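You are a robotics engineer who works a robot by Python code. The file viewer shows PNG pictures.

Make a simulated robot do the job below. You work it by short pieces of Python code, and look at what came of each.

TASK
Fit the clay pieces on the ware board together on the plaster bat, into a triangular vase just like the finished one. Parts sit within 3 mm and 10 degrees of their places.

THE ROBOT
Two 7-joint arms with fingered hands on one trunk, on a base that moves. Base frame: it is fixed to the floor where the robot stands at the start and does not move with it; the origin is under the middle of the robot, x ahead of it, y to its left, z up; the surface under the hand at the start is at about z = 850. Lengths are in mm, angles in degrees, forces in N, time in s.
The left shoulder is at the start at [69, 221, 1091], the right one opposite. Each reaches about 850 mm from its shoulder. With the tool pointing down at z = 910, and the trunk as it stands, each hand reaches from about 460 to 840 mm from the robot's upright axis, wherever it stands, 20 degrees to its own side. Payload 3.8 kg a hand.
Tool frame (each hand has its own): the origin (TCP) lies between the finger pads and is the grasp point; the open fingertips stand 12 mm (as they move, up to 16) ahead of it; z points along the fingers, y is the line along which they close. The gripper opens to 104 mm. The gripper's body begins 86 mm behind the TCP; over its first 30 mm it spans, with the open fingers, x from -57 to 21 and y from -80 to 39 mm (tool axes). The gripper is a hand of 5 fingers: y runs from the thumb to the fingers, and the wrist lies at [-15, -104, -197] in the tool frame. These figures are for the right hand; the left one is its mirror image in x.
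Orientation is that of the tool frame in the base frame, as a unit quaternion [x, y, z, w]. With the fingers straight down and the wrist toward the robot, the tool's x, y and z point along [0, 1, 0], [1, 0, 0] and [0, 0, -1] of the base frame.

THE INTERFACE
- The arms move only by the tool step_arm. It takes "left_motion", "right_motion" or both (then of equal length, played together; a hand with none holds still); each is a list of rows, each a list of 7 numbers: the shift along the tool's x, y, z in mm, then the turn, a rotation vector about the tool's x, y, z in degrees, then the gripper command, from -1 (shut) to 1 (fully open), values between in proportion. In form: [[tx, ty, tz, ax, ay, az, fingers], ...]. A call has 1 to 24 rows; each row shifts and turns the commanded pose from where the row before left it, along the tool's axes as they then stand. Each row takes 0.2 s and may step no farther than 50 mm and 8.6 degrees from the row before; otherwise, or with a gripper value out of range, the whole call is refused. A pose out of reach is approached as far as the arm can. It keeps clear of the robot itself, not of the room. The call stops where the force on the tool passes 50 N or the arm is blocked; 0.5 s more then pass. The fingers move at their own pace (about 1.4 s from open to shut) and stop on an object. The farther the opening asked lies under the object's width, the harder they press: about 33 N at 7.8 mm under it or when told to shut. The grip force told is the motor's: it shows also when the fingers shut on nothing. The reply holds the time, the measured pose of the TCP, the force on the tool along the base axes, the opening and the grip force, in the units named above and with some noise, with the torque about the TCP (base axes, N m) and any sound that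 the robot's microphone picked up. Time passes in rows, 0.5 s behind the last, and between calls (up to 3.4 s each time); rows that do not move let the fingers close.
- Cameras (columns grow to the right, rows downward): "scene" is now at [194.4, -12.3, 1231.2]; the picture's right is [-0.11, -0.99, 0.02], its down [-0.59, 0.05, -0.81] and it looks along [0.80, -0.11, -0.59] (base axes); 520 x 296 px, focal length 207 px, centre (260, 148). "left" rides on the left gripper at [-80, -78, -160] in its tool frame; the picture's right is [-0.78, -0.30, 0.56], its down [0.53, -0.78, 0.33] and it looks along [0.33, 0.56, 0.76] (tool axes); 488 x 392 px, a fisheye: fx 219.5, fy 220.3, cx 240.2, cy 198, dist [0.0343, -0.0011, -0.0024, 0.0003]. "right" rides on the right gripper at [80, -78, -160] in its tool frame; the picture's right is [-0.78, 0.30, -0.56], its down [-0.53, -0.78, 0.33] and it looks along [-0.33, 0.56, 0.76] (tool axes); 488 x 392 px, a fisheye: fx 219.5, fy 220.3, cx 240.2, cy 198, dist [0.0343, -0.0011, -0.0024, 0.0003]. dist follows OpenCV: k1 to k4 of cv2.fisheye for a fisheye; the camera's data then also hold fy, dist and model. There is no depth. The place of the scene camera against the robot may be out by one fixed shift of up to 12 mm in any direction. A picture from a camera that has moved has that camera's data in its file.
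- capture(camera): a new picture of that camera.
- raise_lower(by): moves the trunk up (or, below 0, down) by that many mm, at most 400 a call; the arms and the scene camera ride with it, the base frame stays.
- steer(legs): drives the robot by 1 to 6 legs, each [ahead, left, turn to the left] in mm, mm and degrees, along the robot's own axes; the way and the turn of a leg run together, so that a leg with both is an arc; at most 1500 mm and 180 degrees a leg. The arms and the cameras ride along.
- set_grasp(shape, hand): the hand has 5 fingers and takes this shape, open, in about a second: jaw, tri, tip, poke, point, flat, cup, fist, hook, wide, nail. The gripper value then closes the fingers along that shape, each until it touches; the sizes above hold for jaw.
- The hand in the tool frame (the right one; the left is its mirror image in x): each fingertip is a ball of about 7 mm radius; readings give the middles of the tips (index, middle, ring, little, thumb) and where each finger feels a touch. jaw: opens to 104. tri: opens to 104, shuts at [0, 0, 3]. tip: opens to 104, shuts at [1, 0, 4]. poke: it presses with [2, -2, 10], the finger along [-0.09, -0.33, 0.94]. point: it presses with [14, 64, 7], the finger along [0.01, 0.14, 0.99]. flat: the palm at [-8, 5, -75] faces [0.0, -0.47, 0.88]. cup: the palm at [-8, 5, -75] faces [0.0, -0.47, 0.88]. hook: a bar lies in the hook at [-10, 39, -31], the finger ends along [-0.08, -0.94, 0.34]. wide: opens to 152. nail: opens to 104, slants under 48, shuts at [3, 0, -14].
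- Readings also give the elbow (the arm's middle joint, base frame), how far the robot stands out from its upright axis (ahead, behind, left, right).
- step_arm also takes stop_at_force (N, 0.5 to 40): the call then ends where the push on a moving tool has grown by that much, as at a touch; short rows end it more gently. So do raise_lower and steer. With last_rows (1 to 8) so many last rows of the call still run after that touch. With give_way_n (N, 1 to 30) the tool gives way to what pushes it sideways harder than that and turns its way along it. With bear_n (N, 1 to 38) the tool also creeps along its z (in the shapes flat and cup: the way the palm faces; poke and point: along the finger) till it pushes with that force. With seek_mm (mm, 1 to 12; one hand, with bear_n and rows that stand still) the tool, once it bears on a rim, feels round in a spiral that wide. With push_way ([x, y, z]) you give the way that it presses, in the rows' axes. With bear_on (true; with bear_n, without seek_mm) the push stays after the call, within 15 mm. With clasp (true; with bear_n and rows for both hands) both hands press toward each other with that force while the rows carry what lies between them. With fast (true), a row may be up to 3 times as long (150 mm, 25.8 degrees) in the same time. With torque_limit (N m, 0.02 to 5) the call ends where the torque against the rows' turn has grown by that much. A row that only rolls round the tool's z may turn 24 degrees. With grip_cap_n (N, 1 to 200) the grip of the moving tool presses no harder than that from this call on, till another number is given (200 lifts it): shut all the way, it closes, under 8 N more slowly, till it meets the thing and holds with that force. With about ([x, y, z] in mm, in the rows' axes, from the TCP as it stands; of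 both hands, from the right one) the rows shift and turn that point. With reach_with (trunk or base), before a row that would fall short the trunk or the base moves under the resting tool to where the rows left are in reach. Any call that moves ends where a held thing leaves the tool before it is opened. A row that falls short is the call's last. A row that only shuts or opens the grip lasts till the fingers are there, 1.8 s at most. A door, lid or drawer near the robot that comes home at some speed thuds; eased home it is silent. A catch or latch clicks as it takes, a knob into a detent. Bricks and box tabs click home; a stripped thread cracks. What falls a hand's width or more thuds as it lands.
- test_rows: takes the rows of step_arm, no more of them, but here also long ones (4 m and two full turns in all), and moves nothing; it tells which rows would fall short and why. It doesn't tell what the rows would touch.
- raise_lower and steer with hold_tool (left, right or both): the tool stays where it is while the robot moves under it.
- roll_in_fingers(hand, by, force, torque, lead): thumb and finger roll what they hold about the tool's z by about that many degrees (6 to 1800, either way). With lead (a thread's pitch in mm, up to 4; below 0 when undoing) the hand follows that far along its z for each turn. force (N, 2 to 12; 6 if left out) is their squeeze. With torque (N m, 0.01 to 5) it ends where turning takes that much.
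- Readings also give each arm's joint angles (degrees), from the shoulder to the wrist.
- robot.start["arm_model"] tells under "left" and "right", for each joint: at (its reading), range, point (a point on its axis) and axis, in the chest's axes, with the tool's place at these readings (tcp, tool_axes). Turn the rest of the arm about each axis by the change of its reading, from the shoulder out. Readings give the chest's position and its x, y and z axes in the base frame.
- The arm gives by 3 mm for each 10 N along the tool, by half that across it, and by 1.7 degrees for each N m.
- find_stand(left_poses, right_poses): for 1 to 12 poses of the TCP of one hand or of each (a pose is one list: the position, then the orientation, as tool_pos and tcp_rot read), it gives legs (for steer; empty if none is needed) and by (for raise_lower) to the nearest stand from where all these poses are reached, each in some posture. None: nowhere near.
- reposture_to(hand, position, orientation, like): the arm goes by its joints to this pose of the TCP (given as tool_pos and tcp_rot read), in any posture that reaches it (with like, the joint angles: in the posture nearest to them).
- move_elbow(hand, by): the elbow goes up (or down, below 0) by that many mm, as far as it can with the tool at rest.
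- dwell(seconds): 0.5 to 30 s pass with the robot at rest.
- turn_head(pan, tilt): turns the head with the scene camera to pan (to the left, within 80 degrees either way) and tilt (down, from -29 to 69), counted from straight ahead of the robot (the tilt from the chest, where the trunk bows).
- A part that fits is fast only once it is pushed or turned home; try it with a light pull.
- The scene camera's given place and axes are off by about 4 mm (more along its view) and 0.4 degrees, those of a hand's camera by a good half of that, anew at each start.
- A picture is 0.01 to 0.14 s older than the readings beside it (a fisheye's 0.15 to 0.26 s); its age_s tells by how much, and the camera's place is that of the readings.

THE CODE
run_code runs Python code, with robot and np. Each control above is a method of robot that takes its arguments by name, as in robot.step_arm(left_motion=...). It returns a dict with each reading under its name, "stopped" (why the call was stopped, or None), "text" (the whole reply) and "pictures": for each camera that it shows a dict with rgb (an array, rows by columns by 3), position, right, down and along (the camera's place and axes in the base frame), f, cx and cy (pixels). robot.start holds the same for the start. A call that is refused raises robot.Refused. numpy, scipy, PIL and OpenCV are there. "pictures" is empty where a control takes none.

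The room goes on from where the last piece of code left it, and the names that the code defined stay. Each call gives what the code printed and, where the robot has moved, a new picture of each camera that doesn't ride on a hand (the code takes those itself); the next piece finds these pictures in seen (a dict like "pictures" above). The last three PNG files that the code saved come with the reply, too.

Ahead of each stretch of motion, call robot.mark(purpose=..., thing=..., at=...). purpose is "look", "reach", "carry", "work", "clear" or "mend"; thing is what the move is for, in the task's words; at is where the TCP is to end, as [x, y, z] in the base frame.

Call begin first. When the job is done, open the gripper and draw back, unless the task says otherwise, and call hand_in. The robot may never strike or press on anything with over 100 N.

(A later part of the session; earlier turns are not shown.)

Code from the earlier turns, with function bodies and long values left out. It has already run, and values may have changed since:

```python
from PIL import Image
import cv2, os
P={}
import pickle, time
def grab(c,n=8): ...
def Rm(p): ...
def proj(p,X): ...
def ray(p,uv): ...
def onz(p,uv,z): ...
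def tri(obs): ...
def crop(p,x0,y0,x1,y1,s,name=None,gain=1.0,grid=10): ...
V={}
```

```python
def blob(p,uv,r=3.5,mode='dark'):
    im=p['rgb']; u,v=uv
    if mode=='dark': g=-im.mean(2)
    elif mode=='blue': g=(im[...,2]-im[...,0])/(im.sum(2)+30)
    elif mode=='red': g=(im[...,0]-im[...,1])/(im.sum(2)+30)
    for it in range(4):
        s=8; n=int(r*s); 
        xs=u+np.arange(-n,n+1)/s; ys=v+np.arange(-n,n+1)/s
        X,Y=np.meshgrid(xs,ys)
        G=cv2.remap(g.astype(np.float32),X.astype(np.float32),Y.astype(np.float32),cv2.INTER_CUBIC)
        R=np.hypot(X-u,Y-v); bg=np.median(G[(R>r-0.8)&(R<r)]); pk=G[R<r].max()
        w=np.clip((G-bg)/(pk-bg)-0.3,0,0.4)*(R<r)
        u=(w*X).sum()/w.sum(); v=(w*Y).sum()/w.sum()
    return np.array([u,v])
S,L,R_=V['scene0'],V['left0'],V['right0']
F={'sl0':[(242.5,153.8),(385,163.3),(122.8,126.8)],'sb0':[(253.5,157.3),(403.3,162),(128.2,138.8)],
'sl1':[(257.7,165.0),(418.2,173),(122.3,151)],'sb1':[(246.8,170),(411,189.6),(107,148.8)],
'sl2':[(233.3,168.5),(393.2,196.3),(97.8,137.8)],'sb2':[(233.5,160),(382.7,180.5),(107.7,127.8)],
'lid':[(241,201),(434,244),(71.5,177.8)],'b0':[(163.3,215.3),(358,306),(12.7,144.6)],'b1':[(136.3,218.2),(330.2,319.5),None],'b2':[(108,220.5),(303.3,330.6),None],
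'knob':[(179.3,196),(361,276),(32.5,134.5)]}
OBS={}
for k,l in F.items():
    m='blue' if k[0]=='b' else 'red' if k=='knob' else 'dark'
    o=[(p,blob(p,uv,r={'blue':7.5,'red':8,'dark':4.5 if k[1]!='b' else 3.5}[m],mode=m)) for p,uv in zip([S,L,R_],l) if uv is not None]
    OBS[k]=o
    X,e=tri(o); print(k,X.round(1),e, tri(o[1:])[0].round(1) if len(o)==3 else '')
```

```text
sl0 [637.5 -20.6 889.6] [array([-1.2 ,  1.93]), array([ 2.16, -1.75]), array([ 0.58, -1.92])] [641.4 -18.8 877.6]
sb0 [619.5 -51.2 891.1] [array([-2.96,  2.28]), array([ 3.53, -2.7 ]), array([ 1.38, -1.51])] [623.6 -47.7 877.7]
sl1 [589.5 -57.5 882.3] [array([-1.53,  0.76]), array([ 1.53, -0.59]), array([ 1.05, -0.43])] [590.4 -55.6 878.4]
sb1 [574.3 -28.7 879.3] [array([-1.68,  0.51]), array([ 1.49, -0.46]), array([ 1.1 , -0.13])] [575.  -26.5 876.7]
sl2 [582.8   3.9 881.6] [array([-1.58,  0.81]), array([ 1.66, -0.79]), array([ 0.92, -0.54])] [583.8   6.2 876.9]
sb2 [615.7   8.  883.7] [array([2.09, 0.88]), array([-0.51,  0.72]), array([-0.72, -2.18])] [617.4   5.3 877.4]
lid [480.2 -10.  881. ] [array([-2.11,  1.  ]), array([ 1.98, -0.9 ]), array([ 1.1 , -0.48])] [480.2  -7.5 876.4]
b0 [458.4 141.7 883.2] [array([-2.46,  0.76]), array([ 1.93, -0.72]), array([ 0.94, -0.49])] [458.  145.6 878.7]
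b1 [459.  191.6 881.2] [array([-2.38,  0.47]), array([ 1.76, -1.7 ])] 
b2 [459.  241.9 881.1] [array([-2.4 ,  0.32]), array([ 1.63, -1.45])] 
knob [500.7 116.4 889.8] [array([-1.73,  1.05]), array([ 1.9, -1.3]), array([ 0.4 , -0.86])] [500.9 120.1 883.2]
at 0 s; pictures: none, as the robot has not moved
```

```python
def ortho(p,x0,x1,y0,y1,z,s=4,gain=1.3,grid=20):
    # image: up=+x, left=+y
    xs=np.arange(x1,x0,-1/s); ys=np.arange(y1,y0,-1/s)
    Y,X=np.meshgrid(ys,xs); Pp=np.stack([X,Y,np.full_like(X,z)],-1)
    uv=proj(p,Pp).astype(np.float32)
    im=cv2.remap(p['rgb'].astype(np.float32),uv[...,0],uv[...,1],cv2.INTER_CUBIC)
    im=np.clip(im*gain,0,255).astype(np.uint8).copy()
    if grid:
        for x in range(int(np.ceil(x0/grid)*grid),int(x1),grid):
            r=int((x1-x)*s); cv2.line(im,(0,r),(8,r),(255,255,0),1); cv2.putText(im,str(x),(10,r+4),0,0.4,(255,255,0),1)
        for y in range(int(np.ceil(y0/grid)*grid),int(y1),grid):
            c=int((y1-y)*s); cv2.line(im,(c,0),(c,8),(255,255,0),1); cv2.putText(im,str(y),(c-12,20),0,0.4,(255,255,0),1)
    return im
def save(im,n): Image.fromarray(im).save(n)
save(ortho(L,410,810,-210,330,890,3,1.5),'a.png')
save(ortho(R_,410,810,-380,160,880,3,1.3),'b.png')
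```

```text
at 0 s; pictures: a.png, b.png
```

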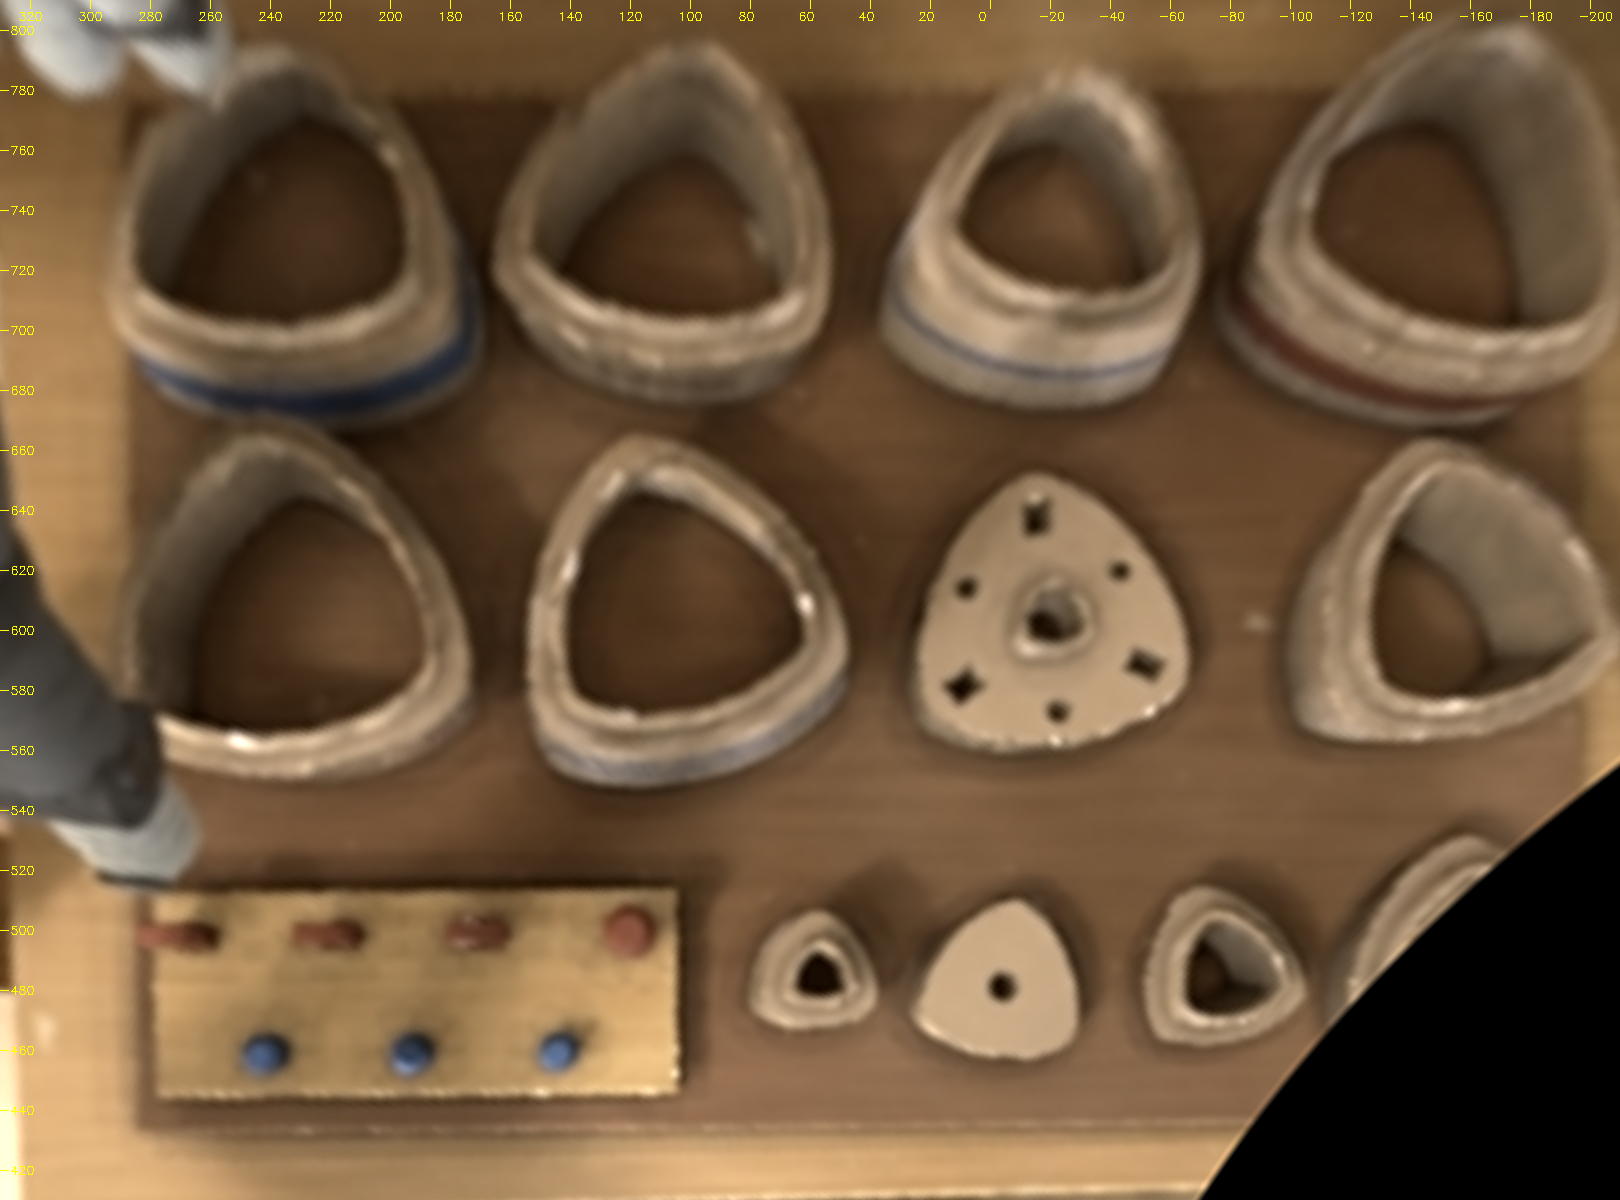

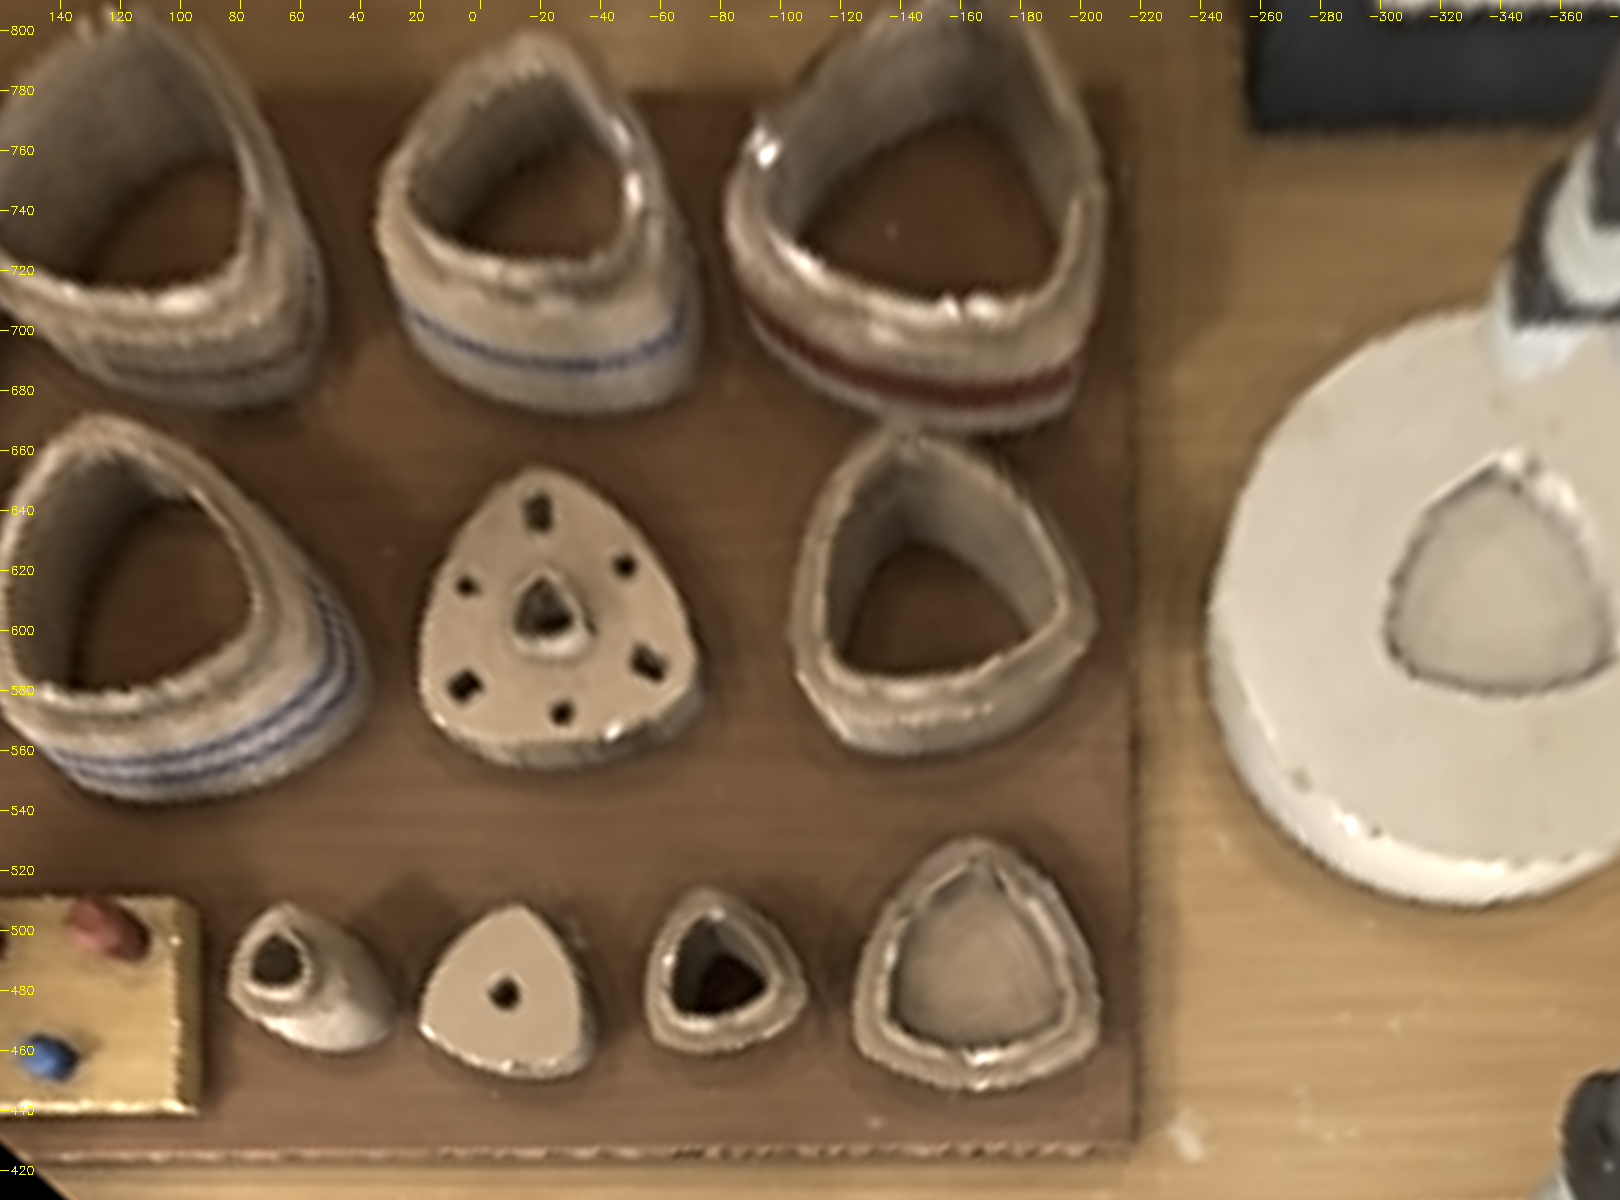

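```python
import sys, shutil
print(os.cpu_count(), sys.version, cv2.__version__)
import scipy; print(scipy.__version__, np.__version__)
crop(S,360,0,470,150,9,'a.png',1.05)
# base front, table edges
print('base',onz(R_,[(100,320),(30,272),(105,330)],250).round(0), onz(L,[(378,345),(420,315),(470,298)],250).round(0))
print(tri([(L,np.array([383.5,340.5])),(R_,np.array([12,265.]))]))
print(tri([(L,np.array([473.5,295.5])),(R_,np.array([97,307.]))]))
print('table',onz(S,[(36,270),(435,219),(428,128),(134,125)],850).round(0))
print('easel',tri([(L,np.array([153,160.])),(S,np.array([100,62.]))]), tri([(R_,np.array([231,55.])),(S,np.array([276,60.]))]),tri([(R_,np.array([238,70.])),(S,np.array([286,65.]))]))
print('vase knob',onz(S,[(387,133)],850).round(0))
print(ray(R_,np.array([401.5,156.5])))
```

```text
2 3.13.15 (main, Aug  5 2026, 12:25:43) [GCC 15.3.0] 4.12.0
1.16.1 2.3.5
base [[ 184. -216.  250.]
 [ 203.  146.  250.]
 [ 153. -253.  250.]] [[ 224.  205.  250.]
 [ 256.    0.  250.]
 [ 194. -220.  250.]]
(array([231.31071358, 176.63865078, 375.36507293]), [array([0.9 , 8.54]), array([ 5.88, -5.38])])
(array([ 250.11120576, -176.31341164,  438.04771997]), [array([-0.02, -0.86]), array([-0.61,  0.44])])
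table [[ 396.  336.  850.]
 [ 420. -431.  850.]
 [ 785. -722.  850.]
 [ 886.  352.  850.]]
easel (array([ 786.96401198,  315.99247256, 1086.79976415]), [array([-2.68,  2.4 ]), array([3.21, 0.56])]) (array([ 770.50232604, -123.89070903, 1096.93886046]), [array([0.  , 0.87]), array([-0.4 , -0.55])]) (array([ 765.69010244, -152.42382554, 1083.89672955]), [array([0.  , 0.04]), array([-0.02, -0.02])])
vase knob [[ 764. -543.  850.]]
[ 0.73332519 -0.66569465 -0.13814772]
at 0 s; pictures: a.png
```

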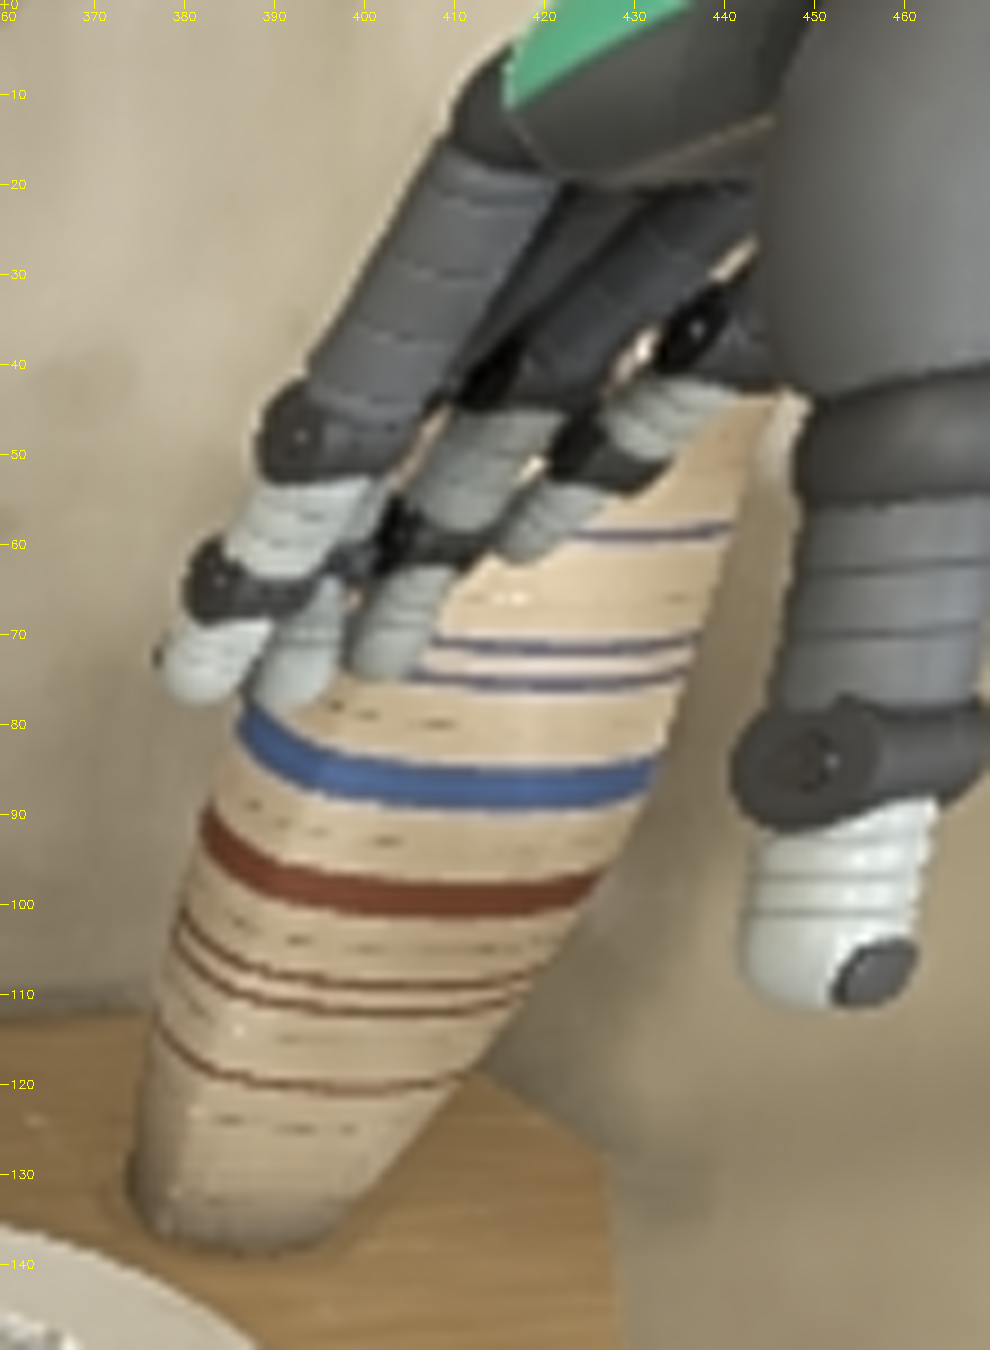

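```python
src=r'''
import numpy as np, cv2
from scipy.special import ndtr
from scipy.spatial.transform import Rotation as Rot
NS=48
TH=np.arange(NS)*2*np.pi/NS
SH={'a':0.11,'b':0.012}
def outline(R,a=None,b=None):
    a=SH['a'] if a is None else a; b=SH['b'] if b is None else b
    r=R*(1+a*np.cos(3*TH)+b*np.cos(6*TH))
    return np.stack([r*np.cos(TH),r*np.sin(TH)],-1)
def poseT(q):
    T=np.eye(4); T[:3,:3]=(Rot.from_rotvec(np.radians([q.get('rx',0),q.get('ry',0),0]))*Rot.from_euler('z',q['yaw'],degrees=True)).as_matrix(); T[:3,3]=[q['x'],q['y'],q['z']]
    if 'T0' in q: T=q['T0']@T
    return T
def curve(q,R,z,T=None,a=None,b=None,c=(0,0)):
    if T is None: T=poseT(q)
    o=outline(R,q.get('a') if a is None else a,q.get('b') if b is None else b)+np.array(c)
    return np.c_[o,np.full(NS,z)]@T[:3,:3].T+T[:3,3]
def hull(uv):
    idx=cv2.convexHull(uv.astype(np.float32),returnPoints=False)[:,0]
    return uv[idx]
def sdf(poly,px):
    # signed distance (approx) to a convex polygon, <0 inside
    e=np.roll(poly,-1,0)-poly; l=np.hypot(*e.T); k=l>1e-6
    n=np.stack([e[k,1],-e[k,0]],-1)/l[k,None]; p=poly[k]
    if ((p-p.mean(0))*n).sum()<0: n=-n
    return (px@n.T-(p*n).sum(1)).max(1)
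'''
open('geo.py','w').write(src); exec(src)

def camcorr(p,d):
    # d: 6-vector (mm, deg) in the camera's own axes
    q=dict(p); R=Rm(p); q['position']=p['position']+R.T@np.asarray(d[:3]); R2=(R.T@Rot.from_rotvec(np.radians(d[3:6])).as_matrix()).T
    q['right'],q['down'],q['along']=R2; return q
CC={'scene':np.zeros(6),'left':np.zeros(6),'right':np.zeros(6)}
SIG={'scene':0.6,'left':0.95,'right':0.7}
def cam(p): return camcorr(p,CC[p['name']])

def layers(q):
    # list of (list of 3D point sets (intersection of hulls), angular order)
    T=poseT(q); k=q['kind']; C=lambda R,z,**kw: curve(q,R,z,T,**kw)
    Ls=[]
    if k in('ring','plate','lid'):
        H=q['H']; Ro=lambda z: q['Rb']+(q['Rt']-q['Rb'])*z/H+q.get('bul',0)*4*(z/H)*(1-z/H)
        top=C(q['Rt'],H)
        def above(z): return np.vstack([C(Ro(z),z),top]+([C(Ro(H/2),H/2)] if z<H/2-2 and q.get('bul',0)>0 else []))
        Ls.append(([above(0)],3))
        for (zc,w) in q.get('bands',[]):
            zc=zc+q['zb']
            Ls.append(([above(zc-w*q.get('bw',1)/2)],1)); Ls.append(([above(zc+w*q.get('bw',1)/2)],-1))
        Ls.append(([top],2 if k=='ring' else 1))
    if k in('ring','plate'):
        hl=q['hl']; lt=C(q['Rl']-q.get('tp',0),H+hl)
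        Ls.append(([np.vstack([C(q['Rl'],H),lt])],3))
        Ls.append(([lt],2))
        it=C(q['Ri'],H+hl)
        Ls.append(([it],3))
        Ls.append(([it,C(q['Rib'],q.get('zi',0))],1))
    if k=='plate':
        for i in range(3):
            an=np.radians(120*i); c,s=np.cos(an),np.sin(an)
            o=np.array([[q['rl']+sx*q['hx'],sy*q['hy']] for sx,sy in[(1,1),(1,-1),(-1,-1),(-1,1)]])@np.array([[c,s],[-s,c]])
            Ls.append(([np.c_[o,np.full(4,H)]@T[:3,:3].T+T[:3,3]],0))
            an+=np.pi/3
            Ls.append(([C(q['rh'],H,a=0,b=0,c=(q['rb']*np.cos(an),q['rb']*np.sin(an)))],0))
    if k=='lid':
        Ls.append(([C(q['rh'],H,a=0,b=0)],0))
    if k=='bat':
        H=q['H']; top=C(q['Rt'],H,a=0,b=0)
        Ls.append(([np.vstack([C(q['Rt'],0,a=0,b=0),top])],4)); Ls.append(([top],1))
        it=C(q['Ri'],H); Ls.append(([it],4)); Ls.append(([it,C(q['Ri']-q['tp'],H-q['d'])],1))
    return Ls
def silh(q,p):
    return hull(proj(p,np.vstack([l[0][0] for l in layers(q)])))
def fourier(an,n): 
    return np.stack([np.ones_like(an)]+[f(k*an) for k in range(1,n+1) for f in(np.cos,np.sin)],-1)
class Obs:
    def __init__(s,p,q,occ=(),margin=3.5,mask=None,wt=1.0):
        s.p=p; s.wt=wt; pc=cam(p); h=silh(q,pc); H,W=p['rgb'].shape[:2]
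        x0,y0=np.maximum(np.floor(h.min(0)-margin-1).astype(int),0); x1,y1=np.minimum(np.ceil(h.max(0)+margin+1).astype(int),[W-1,H-1])
        X,Y=np.meshgrid(np.arange(x0,x1+1),np.arange(y0,y1+1)); px=np.stack([X.ravel(),Y.ravel()],-1).astype(float)
        s.box=(x0,y0,x1+1,y1+1)
        if len(px)==0: s.px=px; return
        k=sdf(h,px)<margin
        for o in occ:
            k&=sdf(o if isinstance(o,np.ndarray) else silh(o,pc),px)>1.5
        bad=cv2.dilate((p['rgb'].max(2)<2.5).astype(np.uint8),np.ones((7,7)))>0 if p['name']!='scene' else np.zeros((H,W),bool)
        if p['name']!='scene':
            Xa,Ya=np.meshgrid(np.arange(W),np.arange(H)); bad&=np.hypot(Xa-p['cx'],Ya-p['cy'])>200
        if p.get('mask') is not None: bad=bad|p['mask']
        if mask is not None: bad=bad|mask
        k&=~bad[Y.ravel(),X.ravel()]
        # keep only pixels near some edge
        dm=np.full(len(px),1e9)
        for ps,n in layers(q):
            d=np.max([sdf(hull(proj(pc,P_)),px) for P_ in ps],0); dm=np.minimum(dm,abs(d))
        k&=dm<margin+1.5
        s.px=px[k]; s.I=p['rgb'][s.px[:,1].astype(int),s.px[:,0].astype(int)].astype(float)
        s.I=s.I*100/max(s.I.mean(),1) if len(s.px) else s.I
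        s.w=np.ones(len(s.px))
    def design(s,q,pc=None,freeze=False):
        pc=cam(s.p) if pc is None else pc; sg=s.p.get('sig',SIG[s.p['name']]); px=s.px
        Ls=layers(q); al=[];ds=[]
        for ps,n in Ls:
            d=np.max([sdf(hull(proj(pc,P_)),px) for P_ in ps],0); ds.append(d); al.append(ndtr(-d/sg))
        if freeze:
            s.bas=[]
            for j,(ps,n) in enumerate(Ls):
                uv=proj(pc,ps[-1]); c=uv.mean(0); an=np.arctan2(*(px-c).T[::-1])
                if j==0: an0=an
                B=fourier(an,max(n,0))
                if n==-1: B=s.bas[0]
                s.bas.append(B)
            s.bas[0]=s.bas[0]
            s.bg=np.c_[fourier(an0,4),fourier(an0,1)*(np.clip(ds[0],0,5)/5)[:,None]*0]
        # visibility: nested layers -> use max of the covering ones
        cov=np.zeros(len(px)); cols=[None]*len(Ls)
        for j in range(len(Ls)-1,-1,-1):
            c2=np.maximum(cov,al[j]); cols[j]=c2-cov; cov=c2
        for j,(ps,n) in enumerate(Ls):
            if n==-1: cols[0]=cols[0]+cols[j]
        return np.hstack([s.bg*(1-cov)[:,None]]+[s.bas[j]*cols[j][:,None] for j,(ps,n) in enumerate(Ls) if n!=-1])
    def prep(s,q):
        A=s.design(q,freeze=True)
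        n=A.shape[1]; 
        # ridge: higher harmonics to zero
        reg=[]; 
        for B in [s.bg]+[b for b,(ps,nn) in zip(s.bas,layers(q)) if nn!=-1]: reg+= [0.02]+[0.25]*(B.shape[1]-1)
        reg=np.array(reg); mu=np.where(reg==0.02,100.,0)[:,None]*np.ones(3)
        for it in range(3):
            Aw=A*s.w[:,None]; s.N=Aw.T@A+np.diag(reg); s.c=np.linalg.solve(s.N,Aw.T@s.I+reg[:,None]*mu)
            s.r=A@s.c-s.I; e=np.linalg.norm(s.r,axis=1); s.sc=max(np.median(e)*1.5,4); s.w=1/(1+(e/s.sc/1.5)**2)
        s.A=A
    def jac(s,dAs):
        J=np.stack([dA@s.c for dA in dAs],-1) # px,3,np
        Aw=s.A*s.w[:,None]; Jf=J.reshape(len(J),-1)
        Jp=(Jf-s.A@np.linalg.solve(s.N,Aw.T@Jf)).reshape(J.shape)
        W=s.w[:,None,None]*s.wt/s.sc**2*0.15
        return np.einsum('pci,pcj->ij',Jp*W,J), np.einsum('pci,pc->i',J*W,s.r)
STEP={'a':0.002,'b':0.002,'bw':0.03}
def fit(items,free,iters=6,camfree=(),verbose=False,prior={},share={},remake=True):
    # items: list of (q, [(view,occ),...]); free: list per item of keys
    names=[]
    key=lambda i,k: share.get((i,k),share.get(k,(i,k)))
    for i,f in enumerate(free):
        for k in f:
            if key(i,k) not in names: names.append(key(i,k))
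    for c in camfree: names+=[(c,j) for j in range(6)]
    ix={n:i for i,n in enumerate(names)}; N=len(names)
    for it in range(iters):
        if it%3==0: O=[[o for o in (Obs(v[0],q,*v[1:]) for v in vs) if len(o.px)>60] for q,vs in items]
        Hs=np.zeros((N,N)); g=np.zeros(N); cost=[]
        for i,(q,vs) in enumerate(items):
            for o in O[i]:
                o.prep(q); dAs=[];ids=[]
                for k in free[i]:
                    h=STEP.get(k,0.1); q2=dict(q); q2[k]=q.get(k,SH.get(k,0))+h; dAs.append((o.design(q2)-o.A)/h); ids.append(ix[key(i,k)])
                c=o.p['name']
                if c in camfree:
                    for j in range(6):
                        h=0.1 if j<3 else 0.02; d=CC[c].copy(); d[j]+=h; dAs.append((o.design(q,camcorr(o.p,d))-o.A)/h); ids.append(ix[(c,j)])
                h_,g_=o.jac(dAs); np.add.at(Hs,np.ix_(ids,ids),h_); np.add.at(g,ids,g_); cost.append(round(o.sc,1))
            for k in free[i]:
                pr=q.get('prior',{}).get(k,prior.get(k))
                if pr: j=ix[key(i,k)]; Hs[j,j]+=1/pr[1]**2; g[j]+=(q.get(k,SH.get(k,0))-pr[0])/pr[1]**2
        for c in camfree:
            sd=np.array([7,7,7,.3,.3,.3]) if c=='scene' else np.array([1.3,1.3,1.8,.15,.15,.15])
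            for j in range(6): Hs[ix[(c,j)],ix[(c,j)]]+=1/sd[j]**2; g[ix[(c,j)]]+=CC[c][j]/sd[j]**2
        sc=np.array([STEP.get(n[1] if isinstance(n,tuple) else n,0.1)*10 for n in names])
        dx=-np.linalg.solve(Hs+np.diag(0.15/sc**2),g); dx=np.clip(dx,-2.5*sc,2.5*sc)
        for i,(q,vs) in enumerate(items):
            for k in free[i]: q[k]=q.get(k,SH.get(k,0))+dx[ix[key(i,k)]]
        for c in camfree: CC[c]=CC[c]+np.array([dx[ix[(c,j)]] for j in range(6)])
        if verbose: print(it,cost,np.abs(dx/sc).max().round(2))
    sd=np.sqrt(np.diag(np.linalg.inv(Hs+np.diag(0.001/sc**2))))
    return {n:round(float(sd[ix[n]]),2) for n in names},O
def show(q): return {k:round(float(v),3 if k in 'ab' else 1) for k,v in q.items() if isinstance(v,(int,float))}
def overlay(p,qs,box=None,s=6,gain=1.3,pad=8,size=None):
    pc=cam(p)
    if box is None:
        h=np.vstack([silh(q,pc) for q in qs]); H,W=p['rgb'].shape[:2]
        x0,y0=np.maximum(np.floor(h.min(0)-pad).astype(int),0); x1,y1=np.minimum(np.ceil(h.max(0)+pad).astype(int),[W,H]); box=(x0,y0,x1,y1)
    if size: s=max(1,int(size/max(box[2]-box[0],box[3]-box[1])))
    im=crop(p,*box,s,gain=gain)
    for q in qs:
        for ps,n in layers(q):
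            for P_ in ps[-1:]:
                h=(hull(proj(pc,P_))-np.array(box[:2])+0.5)*s-0.5
                cv2.polylines(im,[np.round(h*16).astype(np.int32)],True,(0,255,0),1,cv2.LINE_AA,4)
    return im
def tile(ims,cols=3):
    h=max(i.shape[0] for i in ims); w=max(i.shape[1] for i in ims); rows=(len(ims)+cols-1)//cols
    out=np.zeros((h*rows,w*min(cols,len(ims)),3),np.uint8)
    for k,i in enumerate(ims): out[k//cols*h:k//cols*h+i.shape[0],k%cols*w:k%cols*w+i.shape[1]]=i
    return out
# first: scene offset from the good points
from scipy.optimize import least_squares
pts=['sl1','sb1','sl2','lid','b0','b1','b2']
def res(d):
    out=[d[:3]/7,d[3:]/0.3]
    for k in pts:
        o=[(camcorr(p,d) if p is S else p,uv) for p,uv in OBS[k]]
        X,_=tri(o); out+=[(proj(p,X)-uv)/0.3 for p,uv in o]
    return np.concatenate(out)
r=least_squares(res,np.zeros(6)); CC['scene']=r.x; print(r.x.round(2),Rm(S).T@r.x[:3],np.abs(r.fun).max())
Q={}
Q['lid']=dict(kind='lid',x=480.3,y=-7.5,z=862,yaw=-10,H=14.5,Rb=26,Rt=27,rh=4.5,a=0.11,b=0.012)
Q['plate']=dict(kind='plate',x=605,y=-22.5,z=862,yaw=6,H=15.5,Rb=44,Rt=45,hl=5,Rl=12,Ri=8,Rib=8,rl=37,hx=5,hy=4,rb=30,rh=4,a=0.11,b=0.012)
t=time.time()
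sd,O=fit([(Q['lid'],[(S,),(L,),(R_,)]),(Q['plate'],[(S,),(L,),(R_,)])],[['x','y','z','yaw','H','Rb','Rt','rh','a','b'],['x','y','z','yaw','H','Rb','Rt','hl','Rl','Ri','rl','hx','hy','rb','rh','a','b']],iters=9,verbose=True)
print(time.time()-t); print(show(Q['lid']),show(Q['plate']),sd)
save(tile([overlay(p,[Q[k]],size=500) for k in['lid','plate'] for p in(S,L,R_)]),'a.png')
```

```text
[-5.65  3.45 -4.49 -0.02 -0.02  0.03] [-4.97174638  6.26033092 -0.26888428] 2.2794237824484753
0 [np.float64(7.2), np.float64(6.7), np.float64(8.4), np.float64(15.9), np.float64(14.2), np.float64(16.2)] 0.92
1 [np.float64(7.0), np.float64(6.2), np.float64(8.5), np.float64(14.8), np.float64(12.6), np.float64(16.6)] 0.73
2 [np.float64(6.9), np.float64(6.0), np.float64(8.7), np.float64(15.0), np.float64(12.3), np.float64(17.0)] 0.88
3 [np.float64(7.3), np.float64(6.2), np.float64(8.7), np.float64(15.0), np.float64(11.7), np.float64(17.3)] 0.81
4 [np.float64(6.9), np.float64(6.2), np.float64(8.6), np.float64(14.6), np.float64(11.0), np.float64(17.1)] 0.66
5 [np.float64(6.9), np.float64(6.1), np.float64(8.6), np.float64(14.2), np.float64(10.5), np.float64(16.9)] 0.47
6 [np.float64(7.3), np.float64(6.2), np.float64(8.8), np.float64(14.1), np.float64(10.5), np.float64(17.4)] 0.29
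7 [np.float64(7.0), np.float64(6.1), np.float64(8.6), np.float64(13.9), np.float64(10.3), np.float64(16.6)] 0.26
8 [np.float64(6.9), np.float64(6.1), np.float64(8.6), np.float64(13.8), np.float64(10.2), np.float64(16.7)] 0.22
6.734641075134277
{'x': 480.8, 'y': -7.8, 'z': 861.1, 'yaw': -10.4, 'H': 15.5, 'Rb': 26.7, 'Rt': 26.6, 'rh': 4.2, 'a': 0.097, 'b': 0.018} {'x': 605.8, 'y': -23.4, 'z': 860.4, 'yaw': 6.4, 'H': 17.4, 'Rb': 43.8, 'Rt': 45.1, 'hl': 7.3, 'Rl': 17.0, 'Ri': 8.9, 'Rib': 8.0, 'rl': 36.4, 'hx': 4.7, 'hy': 3.6, 'rb': 30.7, 'rh': 3.1, 'a': 0.102, 'b': 0.021} {(0, 'x'): 0.07, (0, 'y'): 0.06, (0, 'z'): 0.49, (0, 'yaw'): 0.5, (0, 'H'): 0.51, (0, 'Rb'): 0.22, (0, 'Rt'): 0.07, (0, 'rh'): 0.09, (0, 'a'): 0.0, (0, 'b'): 0.0, (1, 'x'): 0.1, (1, 'y'): 0.07, (1, 'z'): 1.02, (1, 'yaw'): 0.12, (1, 'H'): 1.02, (1, 'Rb'): 0.44, (1, 'Rt'): 0.09, (1, 'hl'): 0.51, (1, 'Rl'): 0.29, (1, 'Ri'): 0.24, (1, 'rl'): 0.1, (1, 'hx'): 0.13, (1, 'hy'): 0.13, (1, 'rb'): 0.13, (1, 'rh'): 0.17, (1, 'a'): 0.0, (1, 'b'): 0.0}
at 0 s; pictures: a.png
```

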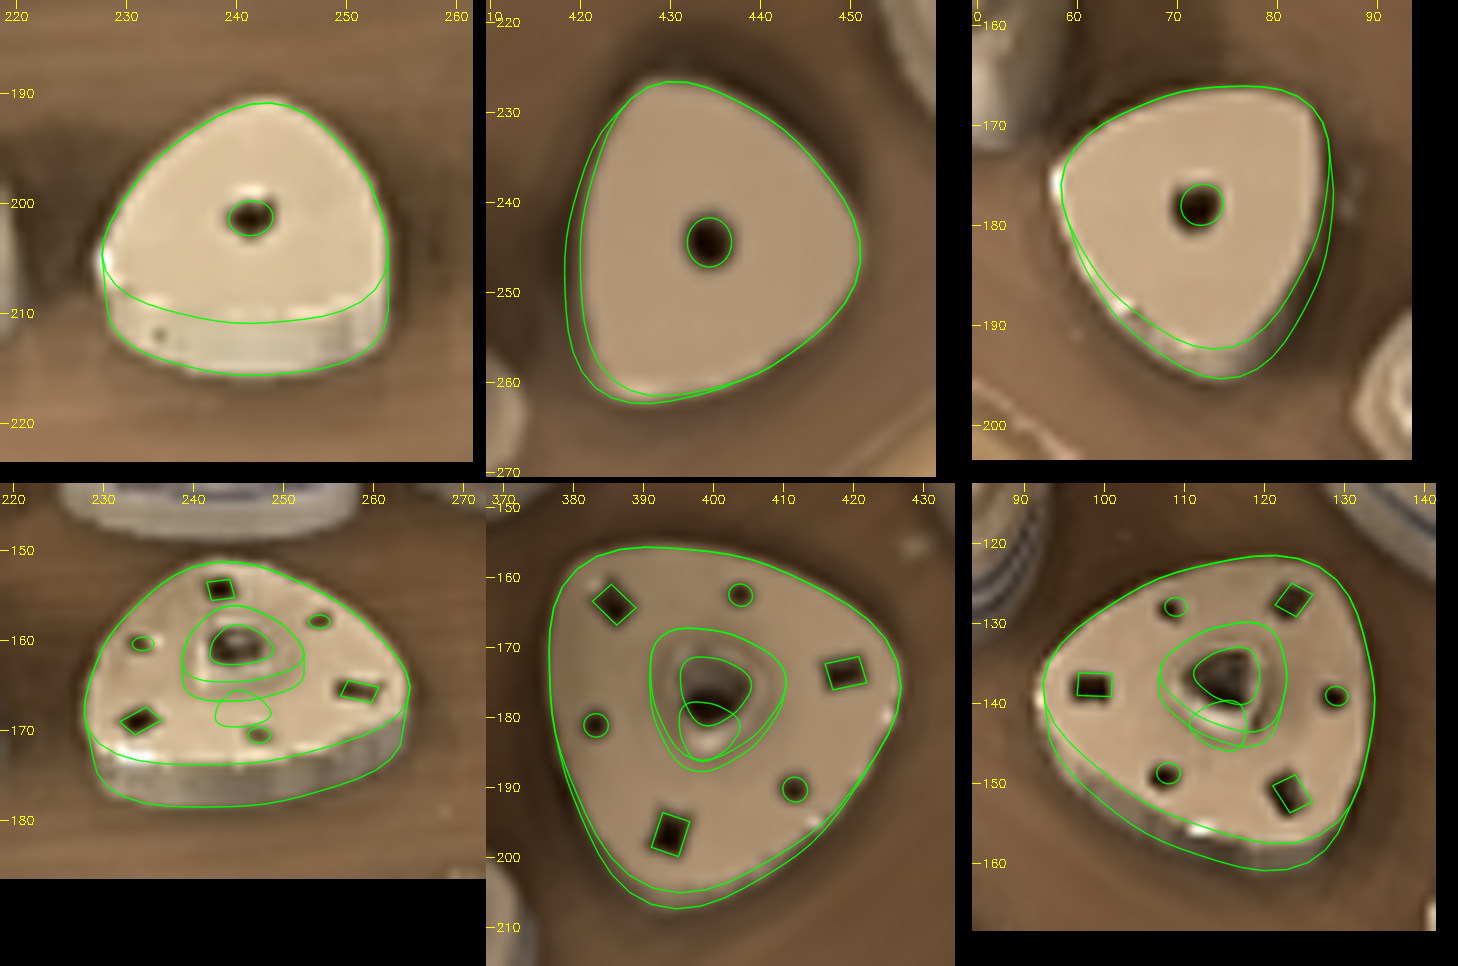

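```python
SH.update(a=0.10,b=0.02)
def ring(x,y,yaw,H,Rb,Rt,bands=None,**kw):
    q=dict(kind='ring',x=x,y=y,z=861.,yaw=yaw,H=H,Rb=Rb,Rt=Rt,hl=5.,Rl=Rt-6,Ri=Rt-11,Rib=Rb-9,tp=0.5)
    if bands: q.update(bands=bands,zb=H/2)
    q.update(kw); return q
W1=[(0,2.5)];W2=[(-4,2.5),(4,2.5)];WW=[(0,12)]
Q['foot']=ring(482,-165,0,20,34,38,zi=12)
Q['r1']=ring(603,-149,8,36,38,46)
Q['r2']=ring(722,104,-2,32,46,51,W1)
Q['r3']=ring(602,228,3,32,51,55,W2)
Q['r4']=ring(720,-148,-8,32,55,56,WW)
Q['r5']=ring(721,226,2,32,56,54,WW)
Q['r6']=ring(601,103,13,32,54,50,W2)
Q['r7']=ring(721,-19,-4,34,50,44,W1)
Q['neck']=ring(482,54,0,36,19,19,Rl=11,Ri=7,Rib=7)
Q['flare']=ring(482,-78,12,26,18,26,Rl=19,Ri=14,Rib=10)
Q['bat']=dict(kind='bat',x=612,y=-340,z=850.,yaw=-2,H=28.,Rt=95,Ri=37,tp=2.,d=5.)
Q['plate'].update(Rl=12,hl=5)
for k in ['lid','plate']: Q[k].pop('a');Q[k].pop('b')
save(overlay(S,list(Q.values()),(100,110,410,230),5,1.1),'a.png')
save(overlay(L,list(Q.values()),(225,65,488,300),5,1.5),'b.png')
save(overlay(R_,list(Q.values()),(0,35,280,265),5,1.4),'c.png')
```

```text
at 0 s; pictures: a.png, b.png, c.png
```

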